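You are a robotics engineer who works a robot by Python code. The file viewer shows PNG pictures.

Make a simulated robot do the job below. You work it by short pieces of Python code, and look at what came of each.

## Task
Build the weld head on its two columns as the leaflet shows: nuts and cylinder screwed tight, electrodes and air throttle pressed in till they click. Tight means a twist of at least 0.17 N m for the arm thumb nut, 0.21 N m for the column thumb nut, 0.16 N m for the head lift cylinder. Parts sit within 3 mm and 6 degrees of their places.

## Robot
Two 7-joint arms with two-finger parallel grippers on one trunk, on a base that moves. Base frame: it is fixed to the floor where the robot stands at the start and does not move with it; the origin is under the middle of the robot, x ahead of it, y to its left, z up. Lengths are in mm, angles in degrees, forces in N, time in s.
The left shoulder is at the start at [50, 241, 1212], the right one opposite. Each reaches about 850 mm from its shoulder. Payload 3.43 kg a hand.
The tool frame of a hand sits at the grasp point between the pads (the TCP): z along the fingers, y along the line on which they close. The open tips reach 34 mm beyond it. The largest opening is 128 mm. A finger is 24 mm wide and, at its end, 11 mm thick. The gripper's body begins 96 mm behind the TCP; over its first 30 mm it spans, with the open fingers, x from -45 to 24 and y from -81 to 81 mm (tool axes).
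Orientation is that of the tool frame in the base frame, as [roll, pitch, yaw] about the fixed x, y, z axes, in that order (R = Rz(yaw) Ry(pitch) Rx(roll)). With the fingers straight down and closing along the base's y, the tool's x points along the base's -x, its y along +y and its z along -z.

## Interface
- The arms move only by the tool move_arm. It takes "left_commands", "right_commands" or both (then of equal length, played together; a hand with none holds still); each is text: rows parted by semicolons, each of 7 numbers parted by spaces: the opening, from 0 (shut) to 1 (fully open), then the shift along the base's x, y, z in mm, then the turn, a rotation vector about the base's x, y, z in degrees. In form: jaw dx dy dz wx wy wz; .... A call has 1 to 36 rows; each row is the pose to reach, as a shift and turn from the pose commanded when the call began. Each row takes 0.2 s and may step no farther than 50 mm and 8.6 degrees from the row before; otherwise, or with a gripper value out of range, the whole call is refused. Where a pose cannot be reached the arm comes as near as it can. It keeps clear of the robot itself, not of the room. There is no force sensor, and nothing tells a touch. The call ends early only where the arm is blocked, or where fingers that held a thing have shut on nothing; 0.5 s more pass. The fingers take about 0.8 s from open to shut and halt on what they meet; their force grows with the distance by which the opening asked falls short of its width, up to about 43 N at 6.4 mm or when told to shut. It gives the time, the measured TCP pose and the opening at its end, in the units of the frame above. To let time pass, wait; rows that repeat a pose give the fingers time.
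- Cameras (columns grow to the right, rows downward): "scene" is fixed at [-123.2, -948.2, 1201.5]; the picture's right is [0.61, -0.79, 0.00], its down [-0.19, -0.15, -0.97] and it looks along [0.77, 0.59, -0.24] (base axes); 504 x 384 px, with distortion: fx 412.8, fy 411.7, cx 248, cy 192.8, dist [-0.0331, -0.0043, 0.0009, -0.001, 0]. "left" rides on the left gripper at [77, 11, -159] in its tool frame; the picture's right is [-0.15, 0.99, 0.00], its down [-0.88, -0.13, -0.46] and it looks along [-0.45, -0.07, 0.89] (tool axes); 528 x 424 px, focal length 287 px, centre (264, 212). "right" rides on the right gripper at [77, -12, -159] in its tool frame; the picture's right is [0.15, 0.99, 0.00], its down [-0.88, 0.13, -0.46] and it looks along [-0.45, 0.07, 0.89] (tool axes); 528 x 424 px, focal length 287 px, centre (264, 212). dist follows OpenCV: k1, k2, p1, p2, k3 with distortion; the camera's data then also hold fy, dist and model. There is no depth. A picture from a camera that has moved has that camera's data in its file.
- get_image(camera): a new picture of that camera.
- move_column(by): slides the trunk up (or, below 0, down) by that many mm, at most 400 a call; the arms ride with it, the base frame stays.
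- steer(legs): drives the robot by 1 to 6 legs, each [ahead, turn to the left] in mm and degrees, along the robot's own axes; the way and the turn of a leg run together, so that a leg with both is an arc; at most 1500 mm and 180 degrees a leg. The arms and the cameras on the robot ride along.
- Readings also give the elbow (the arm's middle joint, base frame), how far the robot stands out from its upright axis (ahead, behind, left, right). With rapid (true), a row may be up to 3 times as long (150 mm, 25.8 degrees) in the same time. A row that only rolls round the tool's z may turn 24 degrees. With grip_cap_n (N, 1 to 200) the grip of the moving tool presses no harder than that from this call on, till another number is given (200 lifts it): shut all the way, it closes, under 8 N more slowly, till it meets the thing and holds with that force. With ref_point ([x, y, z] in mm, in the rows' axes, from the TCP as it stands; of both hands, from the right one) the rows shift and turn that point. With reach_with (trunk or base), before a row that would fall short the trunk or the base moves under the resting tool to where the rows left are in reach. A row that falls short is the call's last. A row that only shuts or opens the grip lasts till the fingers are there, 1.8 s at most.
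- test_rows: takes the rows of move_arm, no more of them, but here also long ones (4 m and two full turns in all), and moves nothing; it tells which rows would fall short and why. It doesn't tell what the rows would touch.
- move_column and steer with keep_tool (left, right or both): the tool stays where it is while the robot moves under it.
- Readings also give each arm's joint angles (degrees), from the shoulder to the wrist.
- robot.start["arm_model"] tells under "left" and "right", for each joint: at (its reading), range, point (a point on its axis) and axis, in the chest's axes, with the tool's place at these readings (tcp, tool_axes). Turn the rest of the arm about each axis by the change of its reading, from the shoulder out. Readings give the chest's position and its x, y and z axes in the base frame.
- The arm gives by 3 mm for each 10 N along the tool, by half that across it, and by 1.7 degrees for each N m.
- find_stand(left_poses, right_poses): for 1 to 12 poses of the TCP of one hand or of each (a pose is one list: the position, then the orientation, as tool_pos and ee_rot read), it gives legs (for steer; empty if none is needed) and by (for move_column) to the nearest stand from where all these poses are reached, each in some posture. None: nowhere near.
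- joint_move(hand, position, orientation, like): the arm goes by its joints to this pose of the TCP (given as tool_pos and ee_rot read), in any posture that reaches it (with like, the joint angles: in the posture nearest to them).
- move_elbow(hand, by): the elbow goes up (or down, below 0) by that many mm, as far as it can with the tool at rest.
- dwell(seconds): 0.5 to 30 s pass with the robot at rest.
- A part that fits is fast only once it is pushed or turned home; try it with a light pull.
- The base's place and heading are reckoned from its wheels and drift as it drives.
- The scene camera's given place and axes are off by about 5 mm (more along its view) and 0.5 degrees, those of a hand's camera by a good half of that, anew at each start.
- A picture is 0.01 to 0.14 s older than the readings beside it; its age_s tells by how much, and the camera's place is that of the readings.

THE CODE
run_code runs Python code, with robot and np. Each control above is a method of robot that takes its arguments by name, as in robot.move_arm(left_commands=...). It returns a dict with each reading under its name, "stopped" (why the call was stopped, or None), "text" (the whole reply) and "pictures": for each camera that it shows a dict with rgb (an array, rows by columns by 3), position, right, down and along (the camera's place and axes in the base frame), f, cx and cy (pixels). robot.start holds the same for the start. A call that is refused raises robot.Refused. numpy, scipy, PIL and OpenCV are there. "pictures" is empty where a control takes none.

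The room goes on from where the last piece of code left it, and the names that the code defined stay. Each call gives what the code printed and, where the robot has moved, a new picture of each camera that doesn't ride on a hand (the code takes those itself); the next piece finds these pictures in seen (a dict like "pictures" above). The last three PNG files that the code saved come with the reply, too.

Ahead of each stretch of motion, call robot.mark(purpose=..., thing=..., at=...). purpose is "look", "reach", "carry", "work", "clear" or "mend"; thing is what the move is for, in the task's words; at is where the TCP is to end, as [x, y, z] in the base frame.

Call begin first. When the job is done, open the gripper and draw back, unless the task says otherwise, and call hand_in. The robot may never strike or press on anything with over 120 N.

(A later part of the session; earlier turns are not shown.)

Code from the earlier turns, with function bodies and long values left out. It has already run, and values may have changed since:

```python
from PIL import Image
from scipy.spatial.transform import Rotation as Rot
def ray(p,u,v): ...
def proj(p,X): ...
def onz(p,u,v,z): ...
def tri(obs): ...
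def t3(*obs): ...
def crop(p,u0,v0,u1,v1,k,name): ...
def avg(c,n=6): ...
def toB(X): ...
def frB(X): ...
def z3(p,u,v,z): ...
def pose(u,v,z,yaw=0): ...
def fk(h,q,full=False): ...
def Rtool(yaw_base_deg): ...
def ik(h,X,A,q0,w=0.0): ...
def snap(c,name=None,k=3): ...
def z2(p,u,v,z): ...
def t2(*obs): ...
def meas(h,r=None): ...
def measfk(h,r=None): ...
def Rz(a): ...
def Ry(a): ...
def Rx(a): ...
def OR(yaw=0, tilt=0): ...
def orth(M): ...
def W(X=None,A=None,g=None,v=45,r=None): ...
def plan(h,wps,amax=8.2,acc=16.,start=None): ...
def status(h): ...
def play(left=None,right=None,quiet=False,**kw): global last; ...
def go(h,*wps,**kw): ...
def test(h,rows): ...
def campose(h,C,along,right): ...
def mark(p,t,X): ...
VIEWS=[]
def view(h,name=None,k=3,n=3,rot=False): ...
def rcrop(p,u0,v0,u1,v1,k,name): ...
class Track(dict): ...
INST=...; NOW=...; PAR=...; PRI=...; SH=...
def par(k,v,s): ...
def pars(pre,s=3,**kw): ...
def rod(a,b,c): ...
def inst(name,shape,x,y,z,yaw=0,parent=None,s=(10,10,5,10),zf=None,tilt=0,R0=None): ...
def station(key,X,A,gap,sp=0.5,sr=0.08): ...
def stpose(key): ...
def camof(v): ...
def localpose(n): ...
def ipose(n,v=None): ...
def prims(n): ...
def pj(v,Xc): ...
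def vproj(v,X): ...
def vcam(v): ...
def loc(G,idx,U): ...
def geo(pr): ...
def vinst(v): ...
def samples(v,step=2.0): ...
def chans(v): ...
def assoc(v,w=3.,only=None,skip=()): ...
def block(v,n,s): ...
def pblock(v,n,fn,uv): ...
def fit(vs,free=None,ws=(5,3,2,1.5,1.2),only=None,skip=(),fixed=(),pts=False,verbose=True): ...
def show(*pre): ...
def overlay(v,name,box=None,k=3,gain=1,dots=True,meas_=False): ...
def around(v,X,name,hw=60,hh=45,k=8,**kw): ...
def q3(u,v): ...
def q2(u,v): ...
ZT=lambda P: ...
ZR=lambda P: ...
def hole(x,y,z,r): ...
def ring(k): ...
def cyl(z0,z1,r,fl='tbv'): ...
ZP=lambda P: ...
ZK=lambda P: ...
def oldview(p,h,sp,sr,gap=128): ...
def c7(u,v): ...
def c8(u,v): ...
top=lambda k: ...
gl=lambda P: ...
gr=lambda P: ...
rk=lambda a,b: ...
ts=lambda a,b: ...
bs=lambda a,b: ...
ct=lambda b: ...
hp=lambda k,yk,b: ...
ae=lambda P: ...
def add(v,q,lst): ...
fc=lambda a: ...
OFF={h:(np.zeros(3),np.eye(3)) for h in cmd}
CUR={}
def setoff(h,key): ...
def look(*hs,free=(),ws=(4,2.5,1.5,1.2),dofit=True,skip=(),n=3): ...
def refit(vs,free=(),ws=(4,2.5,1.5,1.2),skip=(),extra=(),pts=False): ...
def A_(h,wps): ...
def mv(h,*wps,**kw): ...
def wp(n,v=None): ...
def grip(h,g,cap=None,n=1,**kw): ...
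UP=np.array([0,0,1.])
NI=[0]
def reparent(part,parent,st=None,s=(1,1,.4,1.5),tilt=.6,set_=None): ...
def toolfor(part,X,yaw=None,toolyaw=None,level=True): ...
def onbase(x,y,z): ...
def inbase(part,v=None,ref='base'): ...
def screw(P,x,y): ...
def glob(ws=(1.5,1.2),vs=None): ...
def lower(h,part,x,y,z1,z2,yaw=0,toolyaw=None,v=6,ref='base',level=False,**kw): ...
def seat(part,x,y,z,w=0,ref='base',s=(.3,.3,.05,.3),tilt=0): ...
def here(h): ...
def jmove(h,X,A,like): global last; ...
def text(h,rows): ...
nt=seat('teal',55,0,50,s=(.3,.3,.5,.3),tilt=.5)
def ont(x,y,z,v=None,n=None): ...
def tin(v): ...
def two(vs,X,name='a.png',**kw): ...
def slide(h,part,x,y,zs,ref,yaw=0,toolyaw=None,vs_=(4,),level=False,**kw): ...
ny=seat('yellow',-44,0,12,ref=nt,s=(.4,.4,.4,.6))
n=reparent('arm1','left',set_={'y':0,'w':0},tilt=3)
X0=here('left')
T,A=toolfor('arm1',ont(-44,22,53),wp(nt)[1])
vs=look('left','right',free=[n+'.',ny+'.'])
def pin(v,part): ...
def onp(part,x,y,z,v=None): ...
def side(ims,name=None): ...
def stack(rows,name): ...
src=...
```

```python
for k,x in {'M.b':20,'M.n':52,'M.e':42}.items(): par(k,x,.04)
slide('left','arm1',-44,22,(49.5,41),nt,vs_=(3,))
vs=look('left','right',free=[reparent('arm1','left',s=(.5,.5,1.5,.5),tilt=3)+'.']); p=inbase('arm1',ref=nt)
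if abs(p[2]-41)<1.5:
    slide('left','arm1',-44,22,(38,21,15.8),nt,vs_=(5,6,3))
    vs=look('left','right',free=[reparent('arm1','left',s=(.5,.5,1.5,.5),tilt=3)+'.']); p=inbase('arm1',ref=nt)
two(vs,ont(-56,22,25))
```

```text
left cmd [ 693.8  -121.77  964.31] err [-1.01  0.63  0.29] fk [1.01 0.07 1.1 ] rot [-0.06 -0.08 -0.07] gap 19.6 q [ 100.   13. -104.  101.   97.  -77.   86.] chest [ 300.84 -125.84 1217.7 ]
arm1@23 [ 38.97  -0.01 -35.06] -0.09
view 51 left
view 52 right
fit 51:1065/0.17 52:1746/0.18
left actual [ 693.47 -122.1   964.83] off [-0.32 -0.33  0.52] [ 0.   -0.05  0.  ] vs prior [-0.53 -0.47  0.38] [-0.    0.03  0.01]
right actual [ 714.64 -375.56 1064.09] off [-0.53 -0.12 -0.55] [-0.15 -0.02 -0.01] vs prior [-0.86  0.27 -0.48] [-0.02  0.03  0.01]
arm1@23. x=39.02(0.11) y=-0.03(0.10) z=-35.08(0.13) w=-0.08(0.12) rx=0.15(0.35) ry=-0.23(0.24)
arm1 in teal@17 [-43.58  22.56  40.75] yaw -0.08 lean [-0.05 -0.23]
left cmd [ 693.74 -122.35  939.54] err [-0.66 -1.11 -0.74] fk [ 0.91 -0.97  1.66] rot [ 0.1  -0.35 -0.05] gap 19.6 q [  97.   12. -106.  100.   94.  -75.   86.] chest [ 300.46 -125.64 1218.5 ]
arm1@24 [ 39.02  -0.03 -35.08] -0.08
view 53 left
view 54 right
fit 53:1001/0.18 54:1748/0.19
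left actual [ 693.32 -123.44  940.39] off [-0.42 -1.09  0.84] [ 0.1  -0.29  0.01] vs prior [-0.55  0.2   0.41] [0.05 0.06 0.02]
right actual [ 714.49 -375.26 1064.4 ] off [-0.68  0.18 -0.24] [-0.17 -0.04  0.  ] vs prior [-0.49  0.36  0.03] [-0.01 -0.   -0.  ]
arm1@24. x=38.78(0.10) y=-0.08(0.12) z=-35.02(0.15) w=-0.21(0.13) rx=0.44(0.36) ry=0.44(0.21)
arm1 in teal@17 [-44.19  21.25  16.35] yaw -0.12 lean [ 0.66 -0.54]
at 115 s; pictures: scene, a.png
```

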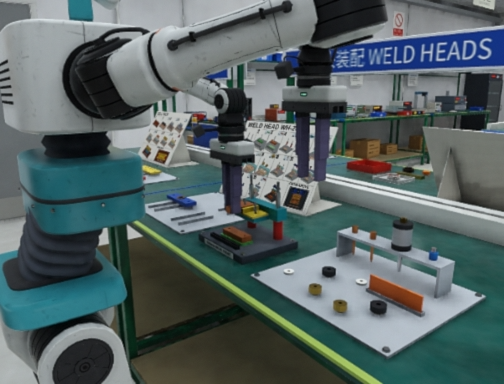

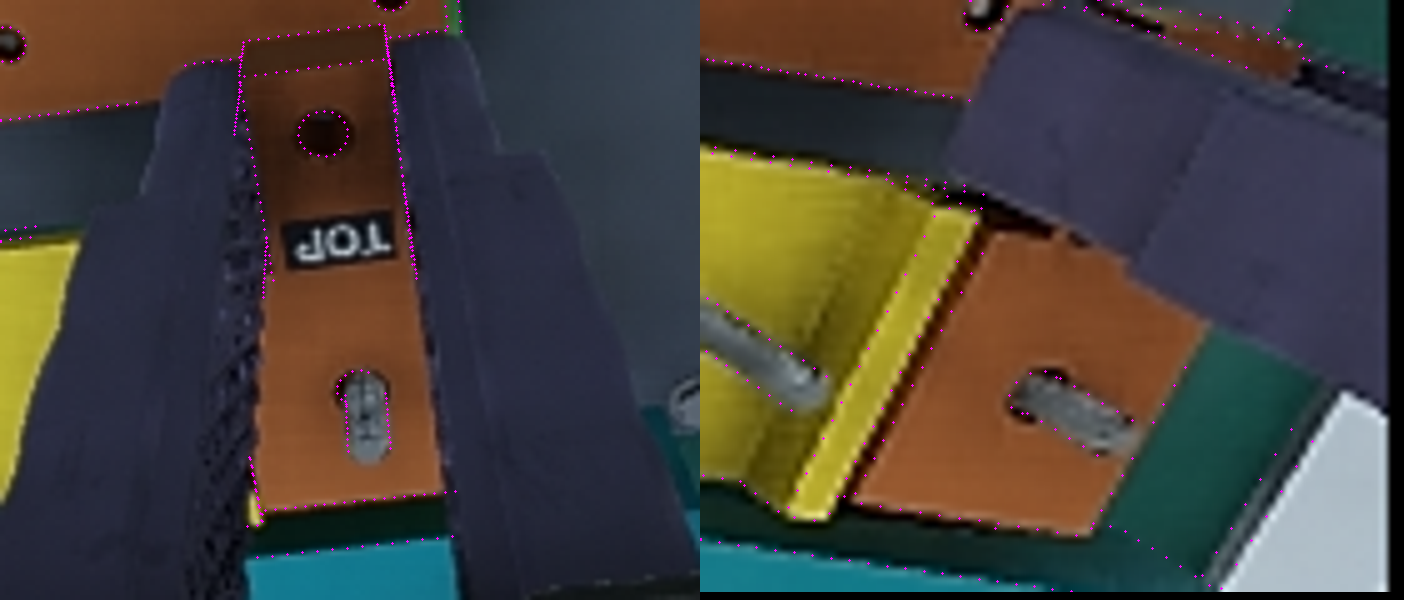

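```python
mark('clear','copper electrode arm',here('left')+UP*50)
grip('left',30); na1=seat('arm1',-44,22,16,ref=nt,s=(.6,.6,.4,2))
X0=here('left'); t,w=wp('arm2@t'); T=t+UP*35+Rz(w)@[-38,0,0]
OFF['left']=(np.array([-.1,-.7,.2]),rod(.1,0.05,0))
mark('reach','copper electrode arm',T)
mv('left',W(X0+[0,0,50],v=25,r=22),W([745,0,980],OR(35),r=50),W(T+UP*55,OR(w),r=25),W(T,v=14))
vs=look('left','right',free=['arm2@t.',na1+'.']); overlay(vs[0],'b.png',k=1); print(T,w)
assert np.linalg.norm(here('left')-T)<2.5
grip('left',0,cap=43)
n=reparent('arm2','left',set_={'y':0,'w':0},tilt=3); X0=here('left')
T,A=toolfor('arm2',ont(-44,-22.2,53),wp(nt)[1])
mark('carry','copper electrode arm',T-UP*37)
OFF['left']=(np.array([-.45,-.65,0.6]),rod(-.0,-.05,0.05))
mv('left',W(X0+[0,0,65],v=25,r=28),W([710,10,T[2]+20],OR(20),r=45),W(T+UP*20,A,r=10),W(T,v=12))
vs=look('left','right',free=[n+'.',ny+'.',na1+'.']); inbase('arm2',ref=nt)
two(vs,ont(-56,-12,45))
```

```text
left cmd [ 693.74 -122.35  939.54] err [-0.33 -0.48  0.06] fk [ 0.89 -0.98  0.45] rot [ 0.   -0.35 -0.05] gap 30.3 q [  97.   12. -106.  100.   94.  -75.   86.] chest [ 300.62 -125.81 1218.5 ]
left cmd [875.34  80.65 870.16] err [ 0.63 -0.23 -0.46] fk [ 0.71 -1.27  0.99] rot [-0.1  -0.04 -0.02] gap 30.3 q [  89.   25. -112.   64.  100.  -70.  124.] chest [ 300.71 -125.78 1217.6 ]
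view 55 left
view 56 right
fit 55:311/0.21 56:1802/0.19
left actual [875.51  79.28 870.23] off [ 0.17 -1.37  0.07] [-0.12 -0.   -0.15] vs prior [-0.33 -0.29  0.05] [-0.01  0.01 -0.01]
right actual [ 714.49 -375.42 1064.33] off [-0.68  0.02 -0.31] [-0.17 -0.02 -0.02] vs prior [-0.58  0.44 -0.27] [-0.02 -0.02  0.01]
arm2@t. x=876.23(0.14) y=117.85(0.17) w=88.29(0.12)
arm1@25. x=-43.73(0.16) y=21.27(0.29) z=15.78(0.32) w=0.27(0.19)
[875.24  79.95 870.36] 88.32462367454697
left cmd [875.34  80.65 870.16] err [ 0.6  -0.13 -0.46] fk [ 0.99 -0.55  1.03] rot [-0.1  -0.04 -0.02] gap 19.4 q [  89.   25. -112.   64.  100.  -70.  124.] chest [ 300.59 -125.71 1217.6 ]
arm2@26 [ 38.71   0.53 -34.72] 0.11
left cmd [ 693.94 -166.2   976.31] err [1.85 0.7  0.79] fk [ 1.23 -0.09  1.52] rot [-0.1  -0.05  0.38] gap 19.2 q [ 100.    5. -102.   94.  100.  -79.   86.] chest [ 300.81 -125.75 1217.5 ]
view 57 left
view 58 right
fit 57:1257/0.20 58:1666/0.19
left actual [ 694.03 -166.26  976.68] off [ 0.09 -0.06  0.38] [0.01 0.   0.29] vs prior [-1.1   0.12 -0.26] [ 0.    0.05 -0.02]
right actual [ 714.67 -375.49 1064.18] off [-0.5  -0.05 -0.46] [-0.15 -0.02  0.  ] vs prior [-0.48  0.34 -0.31] [-0.01 -0.01 -0.01]
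arm2@26. x=38.75(0.09) y=0.10(0.10) z=-34.33(0.13) w=0.21(0.10) rx=0.14(0.35) ry=-0.59(0.19)
yellow@21. x=-43.67(0.20) y=-0.58(0.20) z=11.76(0.31) w=0.41(0.35)
arm1@25. x=-43.94(0.11) y=21.49(0.13) z=15.52(0.20) w=0.01(0.16)
arm2 in teal@17 [-43.46 -21.34  53.13] yaw 0.45 lean [-0.08 -0.17]
at 124 s; pictures: scene, b.png, a.png
```

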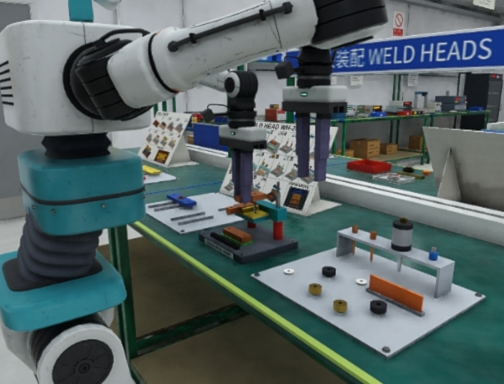

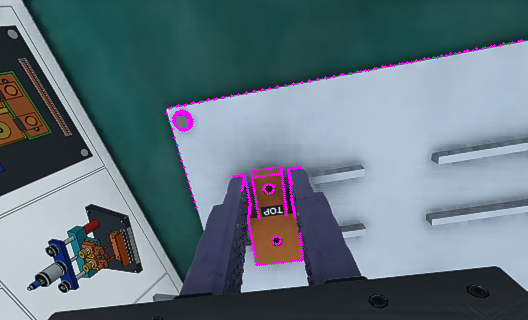

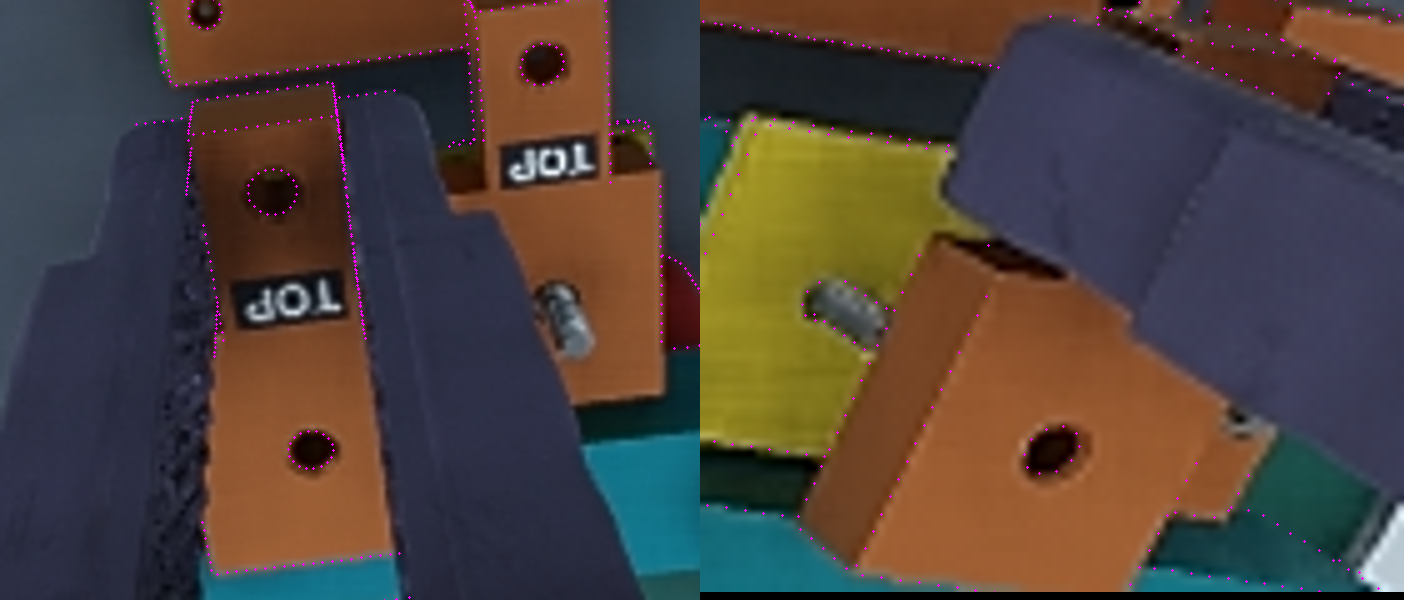

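```python
def blend(h,d,r_=(0,0,0),k=.5):
    OFF[h]=((1-k)*OFF[h][0]+k*np.array(d,float),rod(*((1-k)*Rot.from_matrix(OFF[h][1]).as_rotvec(degrees=True)+k*np.array(r_))))
blend('left',(-.3,-.5,.6),(0,-.1,.1),.35)
slide('left','arm2',-44,-22.2,(49.5,41),nt,vs_=(3,))
vs=look('left','right',free=[reparent('arm2','left',s=(.5,.5,1.5,.5),tilt=3)+'.']); p=inbase('arm2',ref=nt)
if abs(p[2]-41)<1.5:
    blend('left',(-.3,-.5,.6),(0,-.1,.1),.5)
    slide('left','arm2',-44,-22.4,(38,21,15.8),nt,vs_=(5,5,3))
    vs=look('left','right',free=[reparent('arm2','left',s=(.5,.5,1.5,.5),tilt=3)+'.']); p=inbase('arm2',ref=nt)
two(vs,ont(-56,-12,25))
```

```text
left cmd [ 693.59 -166.6   964.06] err [ 0.91 -0.86  1.04] fk [1.28 0.27 1.59] rot [0.01 0.07 0.26] gap 19.2 q [ 100.    5. -103.   94.   99.  -77.   86.] chest [ 300.81 -125.75 1217.8 ]
arm2@27 [ 38.75   0.1  -34.33] 0.21
view 59 left
view 60 right
fit 59:1204/0.19 60:1628/0.19
left actual [ 693.72 -166.89  964.85] off [ 0.13 -0.29  0.79] [0.03 0.1  0.18] vs prior [-0.66 -0.02 -0.11] [ 0.02  0.05 -0.01]
right actual [ 714.56 -375.49 1064.13] off [-0.61 -0.05 -0.51] [-0.16 -0.02 -0.  ] vs prior [-0.92  0.28 -0.5 ] [-0.02 -0.01 -0.01]
arm2@27. x=38.71(0.09) y=0.11(0.10) z=-34.25(0.13) w=0.29(0.10) rx=0.10(0.37) ry=-0.52(0.20)
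arm2 in teal@17 [-43.94 -22.29  41.32] yaw 0.04 lean [ 0.07 -0.13]
left cmd [ 693.87 -166.57  938.54] err [ 1.13 -0.11  0.66] fk [ 0.64 -1.18  1.77] rot [-0.09  0.    0.26] gap 19.2 q [  97.    4. -105.   93.   96.  -75.   87.] chest [ 300.59 -125.71 1217.8 ]
arm2@28 [ 38.71   0.11 -34.25] 0.29
view 61 left
view 62 right
fit 61:1192/0.17 62:1588/0.19
left actual [ 693.97 -167.36  939.46] off [ 0.1  -0.79  0.92] [ 0.01 -0.03  0.26] vs prior [-0.28  0.25 -0.1 ] [0.05 0.07 0.04]
right actual [ 714.32 -375.44 1064.36] off [-0.85  0.   -0.28] [-0.16 -0.05 -0.  ] vs prior [-0.99  0.29 -0.36] [-0.02  0.01 -0.01]
arm2@28. x=38.69(0.10) y=0.13(0.11) z=-34.34(0.14) w=0.20(0.11) rx=0.12(0.38) ry=-0.36(0.19)
arm2 in teal@17 [-43.82 -22.69  15.94] yaw 0.02 lean [ 0.07 -0.13]
at 128 s; pictures: scene, a.png
```

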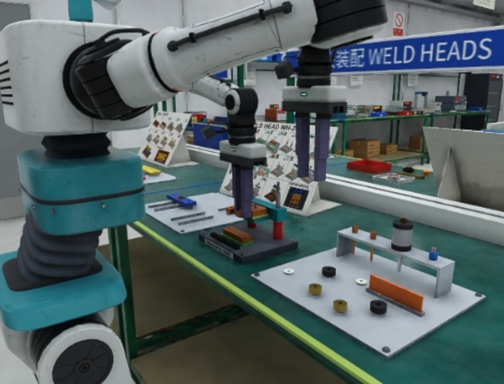

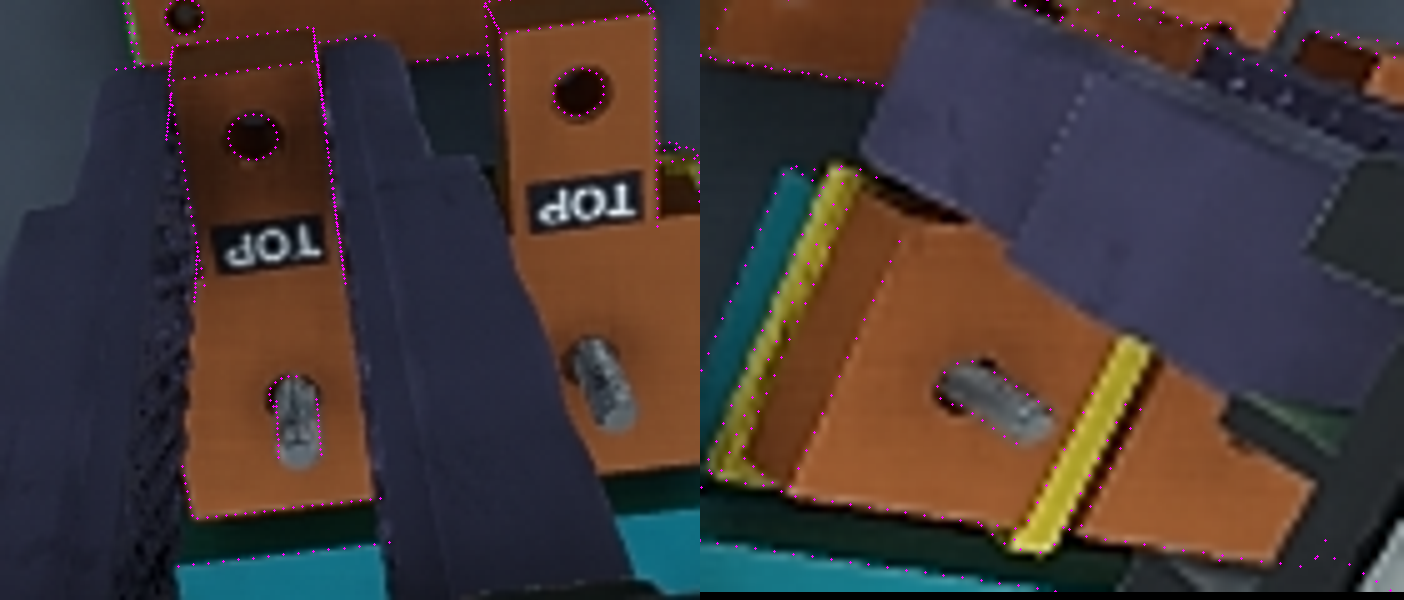

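```python
LPARK=np.array([715,105,1060.])
mark('clear','copper electrode arm',LPARK)
grip('left',30); na2=seat('arm2',-44,-22.4,16,ref=nt,s=(.6,.6,.4,2))
mv('left',W(here('left')+[0,0,65],v=25,r=28),W([690,-40,1040],r=50),W(LPARK,OR(0)))
t,w=wp('washer1@t'); T=t+UP*34
OFF['right']=(np.array([-.5,.2,-.4]),rod(-.15,0,-.1))
mark('reach','white washer',T)
mv('right',W(T+UP*40,OR(0),g=33,r=20),W(T,v=10))
vs=look('right','left',free=['washer1@t.',na1+'.',na2+'.',nt+'.']); overlay(vs[0],'a.png',k=2); overlay(vs[1],'b.png',(0,100,200,280),5); print(T)
```

```text
left cmd [ 693.87 -166.57  938.54] err [ 0.45 -0.95 -0.24] fk [ 0.63 -1.11  0.63] rot [-0.09  0.    0.26] gap 30.4 q [  97.    4. -105.   93.   96.  -75.   87.] chest [ 300.62 -125.81 1217.8 ]
left cmd [ 714.9   105.79 1059.08] err [0.33 0.99 2.42] fk [ 0.61 -0.07  2.52] rot [-0.19 -0.03  0.16] gap 30.4 q [ 110.   52. -100.  112.  104.  -91.   58.] chest [ 300.62 -125.81 1217.5 ]
right cmd [ 687.79 -346.45  859.66] err [0.1  0.55 0.24] fk [1.24 0.25 1.21] rot [-0.15  0.2   0.  ] gap 32.5 q [  94.   50. -118.  116.   81.  -66.   67.] chest [ 300.4  -125.45 1217.7 ]
view 63 right
view 64 left
fit 63:697/0.26 64:1357/0.17
right actual [ 687.44 -346.48  859.53] off [-0.34 -0.04 -0.13] [-0.11  0.08 -0.06] vs prior [-0.83 -0.18 -1.02] [ 0.03 -0.06 -0.08]
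left actual [ 713.69  106.17 1059.66] off [-1.21  0.38  0.58] [-0.04 -0.14  0.13] vs prior [-0.89 -0.07 -0.57] [0.07 0.02 0.03]
washer1@t. x=687.29(0.08) y=-346.24(0.09)
arm1@25. x=-43.82(0.17) y=21.67(0.28) z=16.11(0.33) w=-0.40(0.24)
arm2@29. x=-43.94(0.17) y=-22.44(0.31) z=16.06(0.32) w=0.02(0.24)
teal@17. x=55.11(0.14) y=0.19(0.21) z=50.00(0.24) w=-0.05(0.08) rx=-0.06(0.11) ry=-0.98(0.17)
[ 687.29 -346.25  859.26]
at 134 s; pictures: scene, a.png, b.png
```

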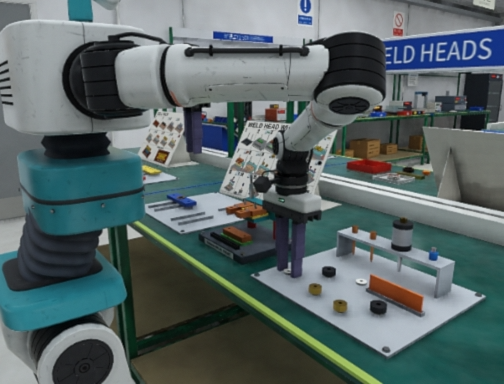

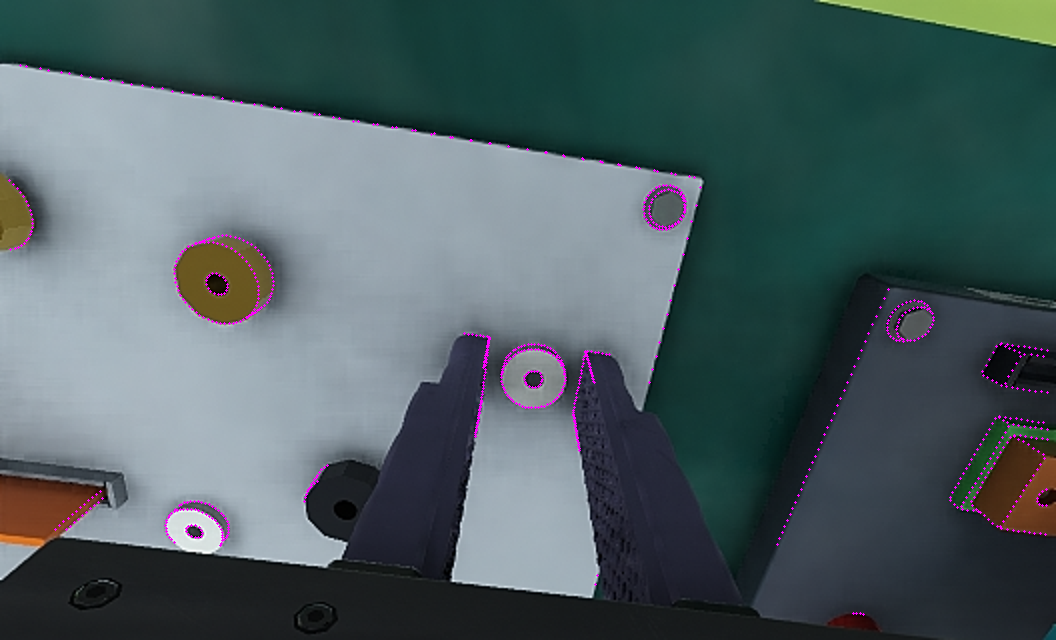

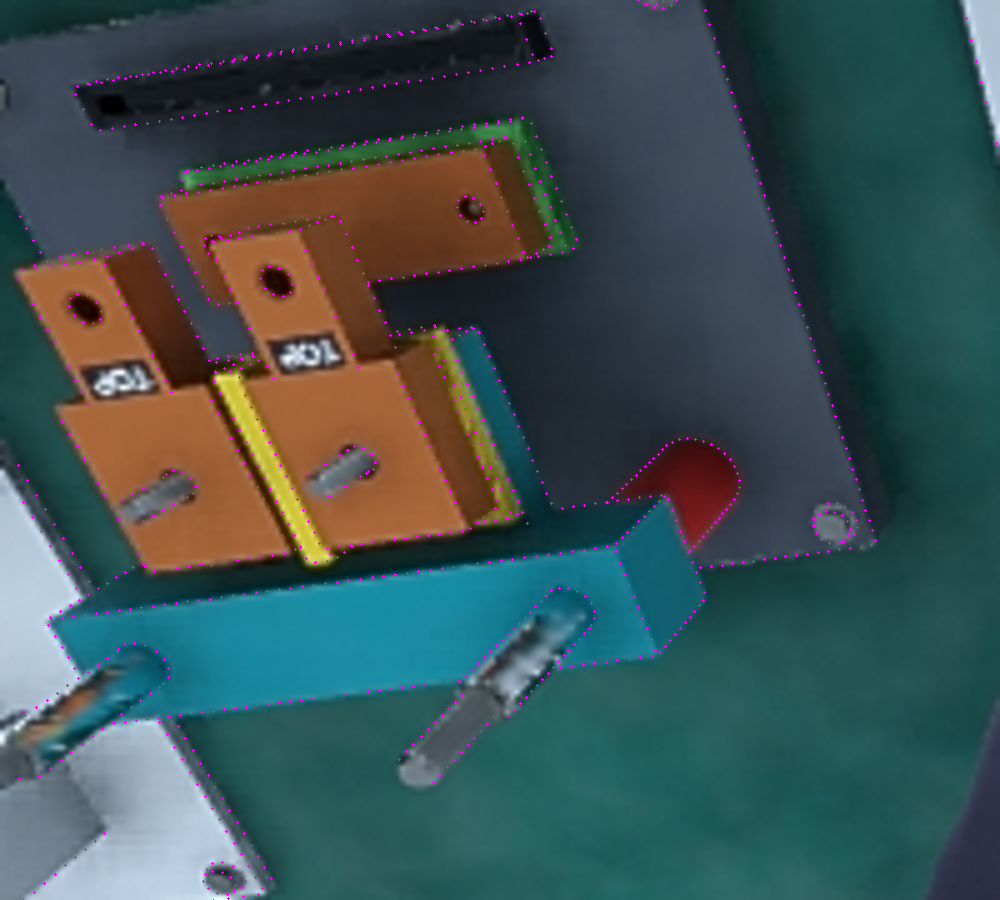

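```python
src=src.replace("    else: Rp,tp=ipose(pa,v)\n","    else:\n        if '@' in pa:\n            b=pa.split('@')[0]; pa=[k for k in v['inst'] if k.startswith(b+'@')][0] if v and 'inst' in v else NOW[b]\n        Rp,tp=ipose(pa,v)\n")
t_,w_=wp('guard@t'); inst('gslot','gslot',t_[0],t_[1],0,0,s=(0,0,0,0),zf=ZT)
exec(src)
def renew(part,vs=(),s=(.4,.4,.3,.3),tilt=.5):
    o=NOW[part]; NI[0]+=1; n='%s@%d'%(part,NI[0]); I=INST[o]
    if PRI[o+'.w'][1]==0: s=(*s[:3],0)
    inst(n,I['shape'],*[PAR[o+'.'+k] for k in 'xyzw'],parent=I['parent'],s=s,zf=I['zf'],tilt=tilt)
    for k in('rx','ry'): par(n+'.'+k,PAR[o+'.'+k],tilt)
    for v in vs: v['inst']=[n if k==o else k for k in v['inst']]
    return n
o=nt; n1=renew('teal',VIEWS[55:63]); NOW['teal']=o; nt=renew('teal',VIEWS[63:65])
grip('right',0,cap=20)
n=reparent('washer1','right',set_={'y':0},tilt=2); X0=here('right')
T,A=toolfor('washer1',ont(-44,-22,52),toolyaw=0,level=False)
mark('carry','white washer',T-UP*22)
OFF['right']=(np.array([-.3,.3,0]),rod(-.1,.1,-.05))
mv('right',W(X0+[0,0,100],v=30,r=50),W(T+[-12,-70,22],r=40),W(T+UP*22,A,r=10),W(T,v=12))
vs=look('right','left',free=[n+'.']); glob(); show(nt+'.',n+'.','W.'); inbase('washer1',ref=nt)
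two(vs,ont(-44,-12,45))
```

```text
right cmd [ 687.79 -346.45  859.66] err [0.33 0.83 0.24] fk [1.78 0.1  1.33] rot [-0.05 -0.1  -0.1 ] gap 20.3 q [  94.   50. -118.  116.   80.  -66.   68.] chest [ 300.46 -125.64 1217.8 ]
washer1@32 [ -0.11   0.21 -34.27] -0.04
right cmd [ 732.34 -166.91  975.28] err [ 0.13  0.49 -0.18] fk [0.5  0.88 0.39] rot [0.   0.   0.05] gap 19.9 q [ 102.   19. -106.   98.  100.  -77.   77.] chest [ 300.65 -125.9  1217.9 ]
view 65 right
view 66 left
fit 65:1283/0.27 66:1279/0.18
right actual [ 731.73 -165.88  974.6 ] off [-0.61  1.03 -0.68] [-0.17  0.09 -0.01] vs prior [-0.62  0.35 -0.62] [-0.16  0.08 -0.02]
left actual [ 714.42  105.97 1060.12] off [-0.48  0.18  1.04] [-0.03 -0.12  0.12] vs prior [-0.39 -0.03  0.13] [-0.   -0.04  0.01]
washer1@32. x=-0.39(0.13) y=-0.17(0.16) z=-34.13(0.24) rx=-0.30(1.69) ry=-0.77(1.22)
fit 2:1374/0.19 3:1009/0.15 4:811/0.17 5:587/0.20 6:394/0.24 7:1343/0.18 8:588/0.20 9:1387/0.18 10:654/0.20 11:1532/0.18 12:1071/0.18 13:866/0.16 14:1003/0.15 15:912/0.15 16:826/0.19 17:887/0.14 18:1134/0.16 19:1009/0.17 20:749/0.20 21:1592/0.19 22:995/0.24 23:1790/0.18 24:1693/0.17 25:1249/0.18 26:984/0.26 27:1745/0.19 28:1646/0.18 29:1298/0.24 30:869/0.21 31:676/0.17 32:1688/0.19 33:794/0.15 34:770/0.18 35:1636/0.19 36:954/0.21 37:1635/0.19 38:766/0.22 39:1742/0.19 40:781/0.15 41:1533/0.19 42:1726/0.19 43:1520/0.19 44:1688/0.19 45:1198/0.17 46:1645/0.19 47:434/0.16 48:1776/0.18 49:1130/0.18 50:1764/0.18 51:1094/0.17 52:1752/0.18 53:1010/0.17 54:1753/0.18 55:313/0.22 56:1811/0.18 57:1267/0.19 58:1674/0.18 59:1208/0.18 60:1635/0.18 61:1195/0.16 62:1606/0.17 63:698/0.25 64:1351/0.17 65:1213/0.21 66:1279/0.18
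15 s
heleft. x=2.21(0.08) y=-2.39(0.05) z=-0.53(0.17) rx=-0.20(0.02) ry=-0.15(0.01) rz=-0.38(0.01)
heright. x=-2.00(0.07) y=-0.81(0.05) z=5.33(0.18) rx=0.10(0.01) ry=-0.07(0.01) rz=-0.13(0.01)
f left=0.22(0.43) right=0.75(0.41) scene=-0.01(1.01) ing.dy=0.28(0.01) ing.hx=11.64(0.02) ing.t=9.00(1.00) ing.z=32.53(0.16)
zt =825.26(0.16)
base. x=721.94(0.08) y=-144.91(0.07) z=839.74(0.16) w=0.07(0.02)
left actual [ 714.58  105.94 1060.12] off [-0.32  0.15  1.04] [-0.04 -0.13  0.12] vs prior [-0.23 -0.05  0.13] [-0.01 -0.06  0.01]
right actual [ 731.9  -166.12  974.69] off [-0.44  0.78 -0.59] [-0.12  0.08  0.02] vs prior [-0.45  0.1  -0.53] [-0.1   0.07  0.  ]
teal@31. x=55.27(0.07) y=0.16(0.06) z=49.96(0.09) w=0.04(0.04) rx=-0.06(0.07) ry=-1.19(0.08)
washer1@32. x=-0.31(0.13) y=-0.14(0.16) z=-34.29(0.26) rx=-0.19(1.70) ry=-0.86(1.24)
W. R=10.89(0.01) t=5.17(0.04) r=3.08(0.02)
washer1 in teal@31 [-44.59 -21.56  51.61] yaw -0.08 lean [0.31 0.15]
at 138 s; pictures: scene, a.png
```

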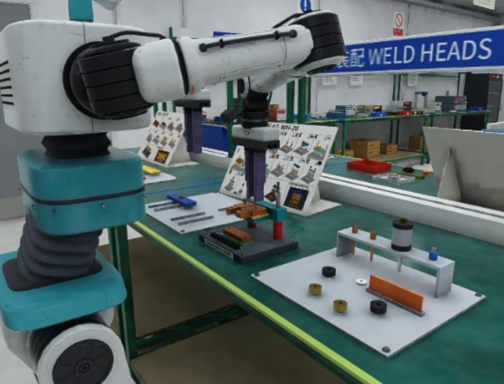

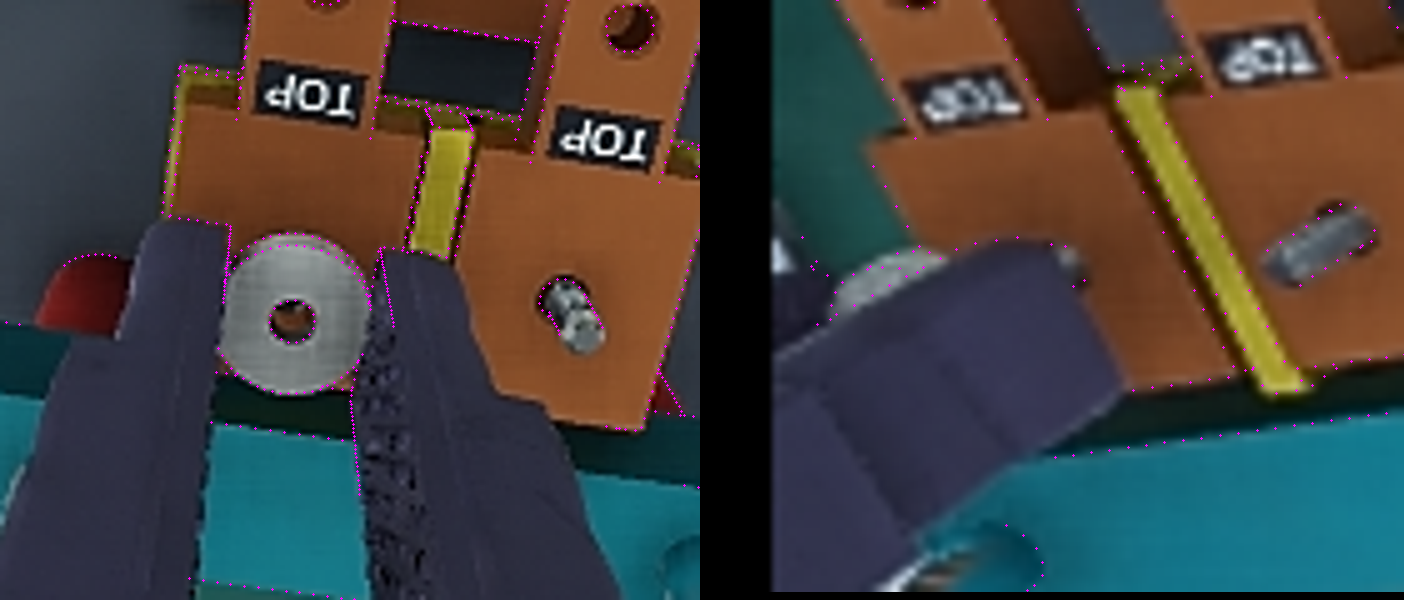

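```python
RM=((-.4,.5,0),(-.08,.12,-.03))
def put_washer(part,y):
    blend('right',*RM,.3)
    slide('right',part,-44,y,(49.5,42.5),nt,toolyaw=0,vs_=(3,))
    vs=look('right','left',free=[reparent(part,'right',s=(.5,.5,1.5,.5),tilt=6)+'.']); p=inbase(part,ref=nt)
    if abs(p[2]-42.5)<1.5 and abs(PAR[NOW[part]+'.ry'])<5:
        blend('right',*RM,.5)
        slide('right',part,-44,y,(39,30.3),nt,toolyaw=0,vs_=(4,))
        vs=look('right','left',free=[reparent(part,'right',s=(.5,.5,1.5,.5),tilt=6)+'.']); p=inbase(part,ref=nt)
    two(vs,ont(-44,y/2,35)); return p
p=put_washer('washer1',-22)
```

```text
right cmd [ 733.11 -167.28  966.01] err [0.06 0.24 0.19] fk [1.02 0.56 1.2 ] rot [-0.01 -0.11  0.1 ] gap 19.9 q [ 101.   19. -106.   98.   99.  -76.   77.] chest [ 300.62 -125.81 1217.9 ]
washer1@33 [ -0.31  -0.14 -34.29] -0.04
view 67 right
view 68 left
fit 67:1260/0.20 68:1274/0.18
right actual [ 732.88 -167.11  966.23] off [-0.23  0.17  0.23] [-0.15  0.    0.04] vs prior [-0.35 -0.13 -0.58] [-0.06  0.06  0.01]
left actual [ 714.57  105.97 1060.11] off [-0.33  0.18  1.03] [-0.04 -0.12  0.13] vs prior [-0.2  -0.14  0.14] [-0.01 -0.05  0.01]
washer1@33. x=-0.27(0.16) y=-0.12(0.18) z=-34.34(0.29) rx=0.46(2.51) ry=-1.38(1.69)
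washer1 in teal@31 [-43.71 -22.54  43.08] yaw -0.11 lean [-0.28 -0.48]
right cmd [ 733.22 -166.95  953.33] err [ 0.33 -0.29  1.27] fk [0.23 0.82 0.74] rot [-0.01 -0.14  0.11] gap 19.9 q [ 100.   19. -107.   98.   98.  -75.   77.] chest [ 300.62 -125.81 1217.9 ]
washer1@34 [ -0.27  -0.12 -34.34] -0.04
view 69 right
view 70 left
fit 69:1238/0.20 70:1263/0.18
right actual [ 733.01 -166.52  953.34] off [-0.21  0.43  0.  ] [-0.14 -0.01  0.05] vs prior [-0.13  0.16 -0.67] [-0.04  0.05 -0.03]
left actual [ 714.55  105.92 1060.13] off [-0.35  0.13  1.05] [-0.04 -0.13  0.12] vs prior [-0.21 -0.16  0.15] [-0.01 -0.06  0.01]
washer1@34. x=-0.25(0.19) y=-0.05(0.22) z=-34.50(0.36) rx=-1.77(2.70) ry=-1.33(1.46)
washer1 in teal@31 [-43.83 -21.85  30.03] yaw -0.09 lean [-0.22  1.74]
at 141 s; pictures: scene, a.png
```

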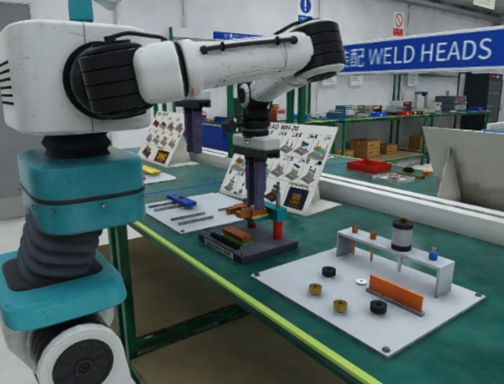

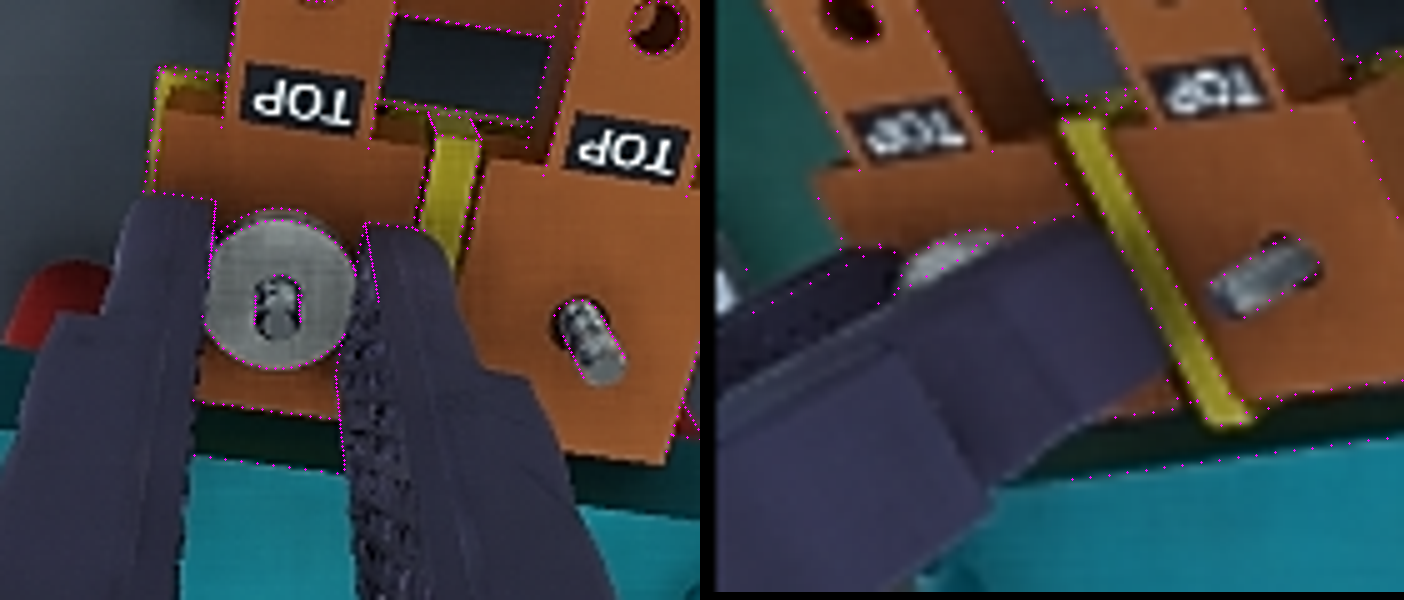

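```python
mark('clear','white washer',here('right')+UP*45)
grip('right',31); nw1=seat('washer1',-44,-22,30,ref=nt,s=(.5,.5,.3,0))
t,w=wp('washer2@t'); T=t+UP*34
OFF['right']=(np.array([-.5,.2,-.3]),rod(-.15,0,-.1))
mark('reach','white washer',T)
mv('right',W(here('right')+UP*45,v=25,r=20),W([735,-300,990],OR(8),r=50),W(T+UP*65,OR(20),r=25),W(T+UP*15,v=20,r=5),W(T,v=8))
v=look('right',free=['washer2@t.']); overlay(v,'b.png',k=2); print(T)
assert np.linalg.norm(here('right')-T)<1.5
grip('right',0,cap=20)
n=reparent('washer2','right',set_={'y':0},tilt=2); X0=here('right')
T,A=toolfor('washer2',ont(-44,22,52),toolyaw=0,level=False)
mark('carry','white washer',T-UP*22)
OFF['right']=(np.array([-.4,.6,-.4]),rod(-.1,.1,-.05))
mv('right',W(X0+[0,0,95],v=30,r=45),W([728,-250,T[2]+22],OR(6),r=40),W(T+UP*22,A,r=10),W(T,v=12))
vs=look('right','left',free=[n+'.',nw1+'.']); inbase('washer2',ref=nt)
two(vs,ont(-44,12,45))
```

```text
right cmd [ 733.22 -166.95  953.33] err [ 0.45 -0.36  1.17] fk [0.85 0.71 0.82] rot [-0.11 -0.14  0.11] gap 30.6 q [ 100.   19. -107.   98.   98.  -75.   77.] chest [ 300.62 -125.81 1217.9 ]
right cmd [ 772.24 -468.78  859.56] err [-0.24 -0.72  0.04] fk [ 1.35 -0.06  1.13] rot [0.17 0.01 0.2 ] gap 30.6 q [  92.   57. -115.   93.   90.  -66.   15.] chest [ 300.46 -125.64 1217.8 ]
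view 71 right
fit 71:731/0.31
right actual [ 772.24 -469.11  859.85] off [-0.01 -0.33  0.29] [ 0.21 -0.12  0.22] vs prior [-0.41 -0.29 -0.58] [ 0.05 -0.04  0.02]
washer2@t. x=771.88(0.08) y=-468.49(0.08)
[ 771.74 -468.58  859.26]
right cmd [ 772.24 -468.78  859.56] err [-0.12 -0.79  0.04] fk [ 0.76 -0.05  0.51] rot [-0.12 -0.09  0.1 ] gap 21.0 q [  92.   57. -115.   93.   90.  -66.   16.] chest [ 300.49 -125.74 1217.7 ]
washer2@36 [ -0.26   0.52 -34.6 ] -20.32
right cmd [ 732.77 -123.31  975.75] err [-0.12 -0.28 -0.45] fk [ 0.21  0.43 -0.47] rot [ 0.2  -0.2   0.25] gap 21.0 q [ 101.   12. -104.   93.  100.  -78.   79.] chest [ 300.62 -125.81 1217.9 ]
view 72 right
view 73 left
fit 72:1207/0.22 73:1184/0.19
right actual [ 732.4  -122.8   975.73] off [-0.37  0.52 -0.03] [ 0.01 -0.24  0.25] vs prior [0.16 0.14 0.66] [-0.05 -0.03  0.02]
left actual [ 714.65  105.98 1060.07] off [-0.25  0.19  0.99] [-0.04 -0.12  0.11] vs prior [-0.13 -0.1   0.1 ] [-0.02 -0.05 -0.  ]
washer2@36. x=-0.46(0.13) y=-0.13(0.15) z=-34.30(0.23) rx=-0.09(1.67) ry=-0.63(1.24)
washer1@35. x=-43.73(0.11) y=-21.84(0.09) z=30.06(0.20)
washer2 in teal@31 [-43.95  21.85  52.66] yaw -20.12 lean [ 0.23 -0.08]
at 150 s; pictures: scene, b.png, a.png
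```

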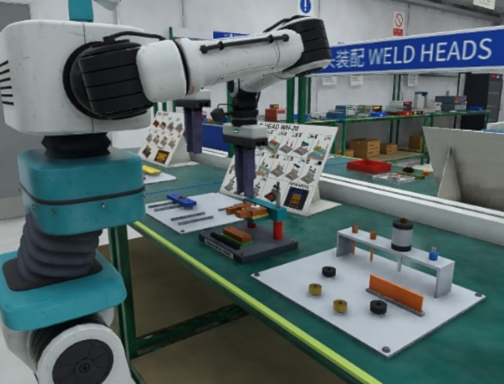

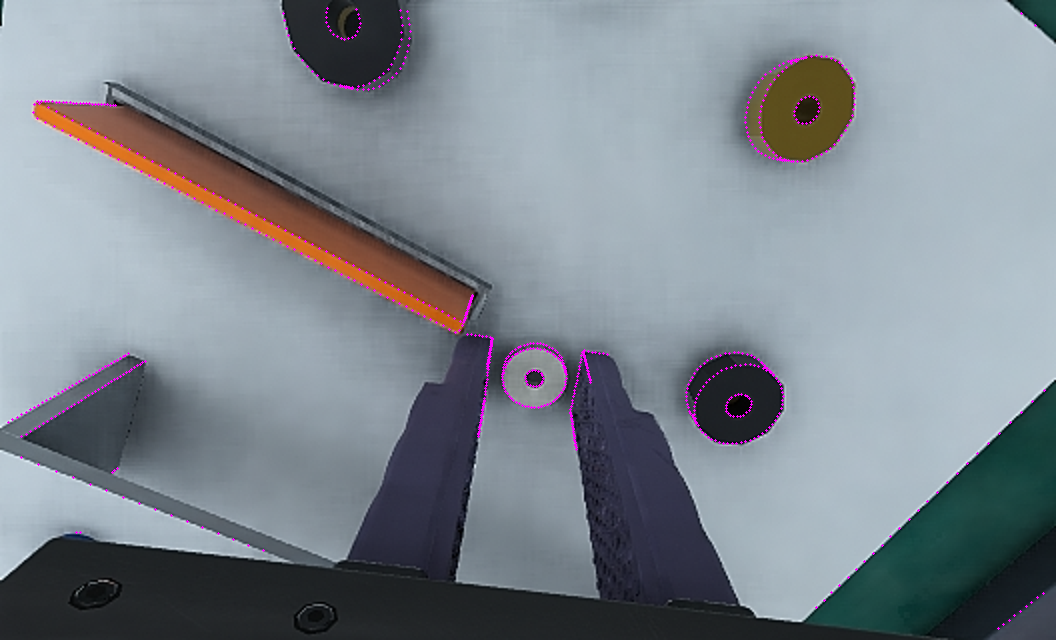

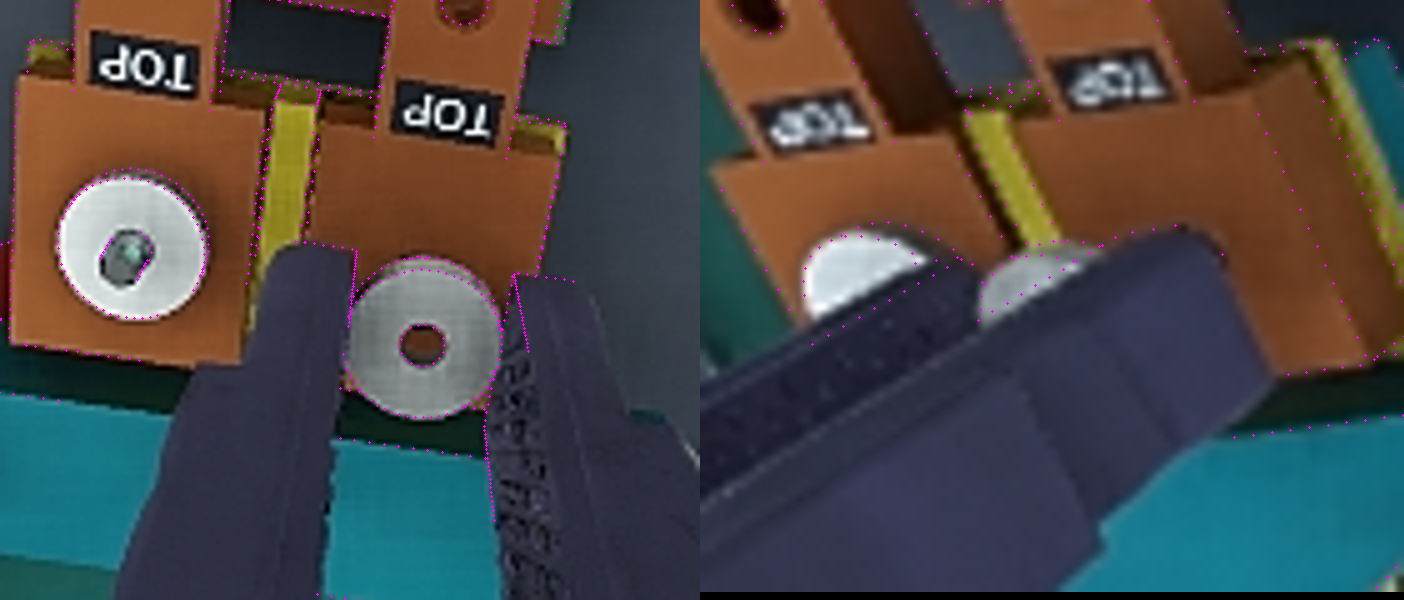

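```python
p=put_washer('washer2',22)
stack([[around(VIEWS[i],onp(pt,0,0,7,VIEWS[i]),None,32,32,6,gain=1.8,dots=False) for i,pt in row] for row in (((71,'brass1'),(63,'brass1'),(21,'brass2'),(26,'black2')),((71,'black1'),(22,'black1'),(26,'black1'),(71,'black2')))],'b.png')
```

```text
right cmd [ 733.14 -123.1   965.58] err [-0.03  0.06 -1.18] fk [ 0.87  0.42 -0.47] rot [-0.21 -0.13 -0.03] gap 21.0 q [ 100.   11. -105.   92.  100.  -77.   79.] chest [ 300.62 -125.81 1217.9 ]
washer2@37 [ -0.46  -0.13 -34.3 ] -20.32
view 74 right
view 75 left
fit 74:1271/0.22 75:1168/0.20
right actual [ 733.09 -123.2   964.66] off [-0.05 -0.09 -0.93] [-0.25 -0.17 -0.02] vs prior [-0.23 -0.48 -0.41] [-0.02  0.02 -0.03]
left actual [ 714.57  106.07 1060.12] off [-0.34  0.28  1.03] [-0.05 -0.12  0.12] vs prior [-0.21 -0.04  0.14] [-0.02 -0.05  0.01]
washer2@37. x=-0.58(0.17) y=-0.03(0.18) z=-34.09(0.35) rx=1.91(2.64) ry=-0.72(1.52)
washer2 in teal@31 [-43.78  21.36  41.8 ] yaw -20.61 lean [ 0.42 -1.73]
right cmd [ 733.35 -122.9   953.62] err [-0.04 -0.8   0.48] fk [ 0.57 -0.41  0.2 ] rot [ 0.24  0.07 -0.22] gap 20.9 q [  99.   12. -105.   92.   98.  -76.   79.] chest [ 300.65 -125.9  1217.9 ]
washer2@38 [ -0.58  -0.03 -34.09] -20.32
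view 76 right
view 77 left
fit 76:1212/0.21 77:1142/0.19
right actual [ 733.26 -123.53  953.93] off [-0.09 -0.63  0.31] [ 0.24  0.03 -0.23] vs prior [0.18 0.01 0.1 ] [-0.   -0.03 -0.01]
left actual [ 714.62  105.92 1060.14] off [-0.28  0.13  1.06] [-0.04 -0.12  0.12] vs prior [-0.16 -0.09  0.15] [-0.02 -0.04  0.  ]
washer2@38. x=-0.41(0.16) y=-0.15(0.18) z=-34.26(0.31) rx=0.49(2.45) ry=-3.96(1.92)
washer2 in teal@31 [-43.73  21.3   30.91] yaw -20.69 lean [-2.72 -0.92]
Traceback (most recent call last):
  File "code53", line 3, in <module>
    stack([[around(VIEWS[i],onp(pt,0,0,7,VIEWS[i]),None,32,32,6,gain=1.8,dots=False) for i,pt in row] for row in (((71,'brass1'),(63,'brass1'),(21,'brass2'),(26,'black2')),((71,'black1'),(22,'black1'),(26,'black1'),(71,'black2')))],'b.png')
    ~~~~~^^^^^^^^^^^^^^^^^^^^^^^^^^^^^^^^^^^^^^^^^^^^^^^^^^^^^^^^^^^^^^^^^^^^^^^^^^^^^^^^^^^^^^^^^^^^^^^^^^^^^^^^^^^^^^^^^^^^^^^^^^^^^^^^^^^^^^^^^^^^^^^^^^^^^^^^^^^^^^^^^^^^^^^^^^^^^^^^^^^^^^^^^^^^^^^^^^^^^^^^^^^^^^^^^^^^^^^^^^^^^^^^^^^^^^^
  File "code45", line 8, in stack
    ims=[side(r_) for r_ in rows]
         ~~~~^^^^
TypeError: side() missing 1 required positional argument: 'name'
at 152 s; pictures: scene, a.png
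```

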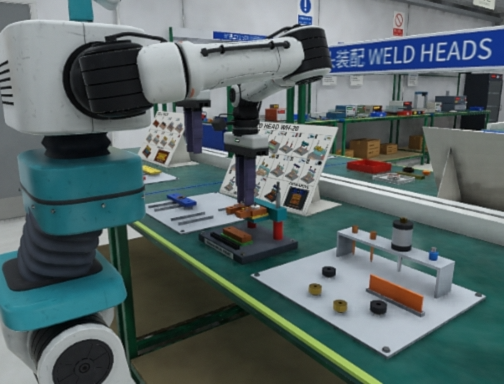

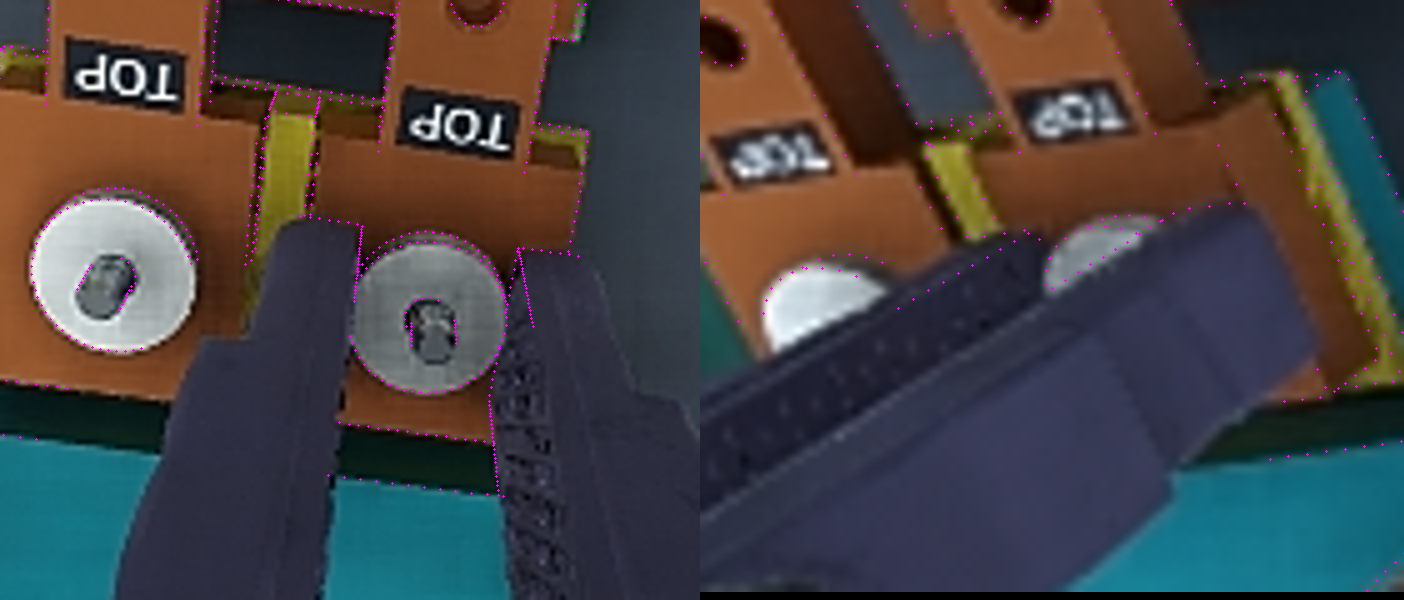

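```python
src=src.replace("def side(ims,name):","def side(ims,name=None):").replace("    o.save(name)\n","    if name: o.save(name)\n    return o\n"); exec(src)
stack([[around(VIEWS[i],onp(pt,0,0,7,VIEWS[i]),None,32,32,6,gain=1.8,dots=False) for i,pt in row] for row in (((71,'brass1'),(63,'brass1'),(21,'brass2'),(26,'black2')),((71,'black1'),(22,'black1'),(26,'black1'),(71,'black2')))],'b.png')
```

```text
at 152 s; pictures: b.png
```

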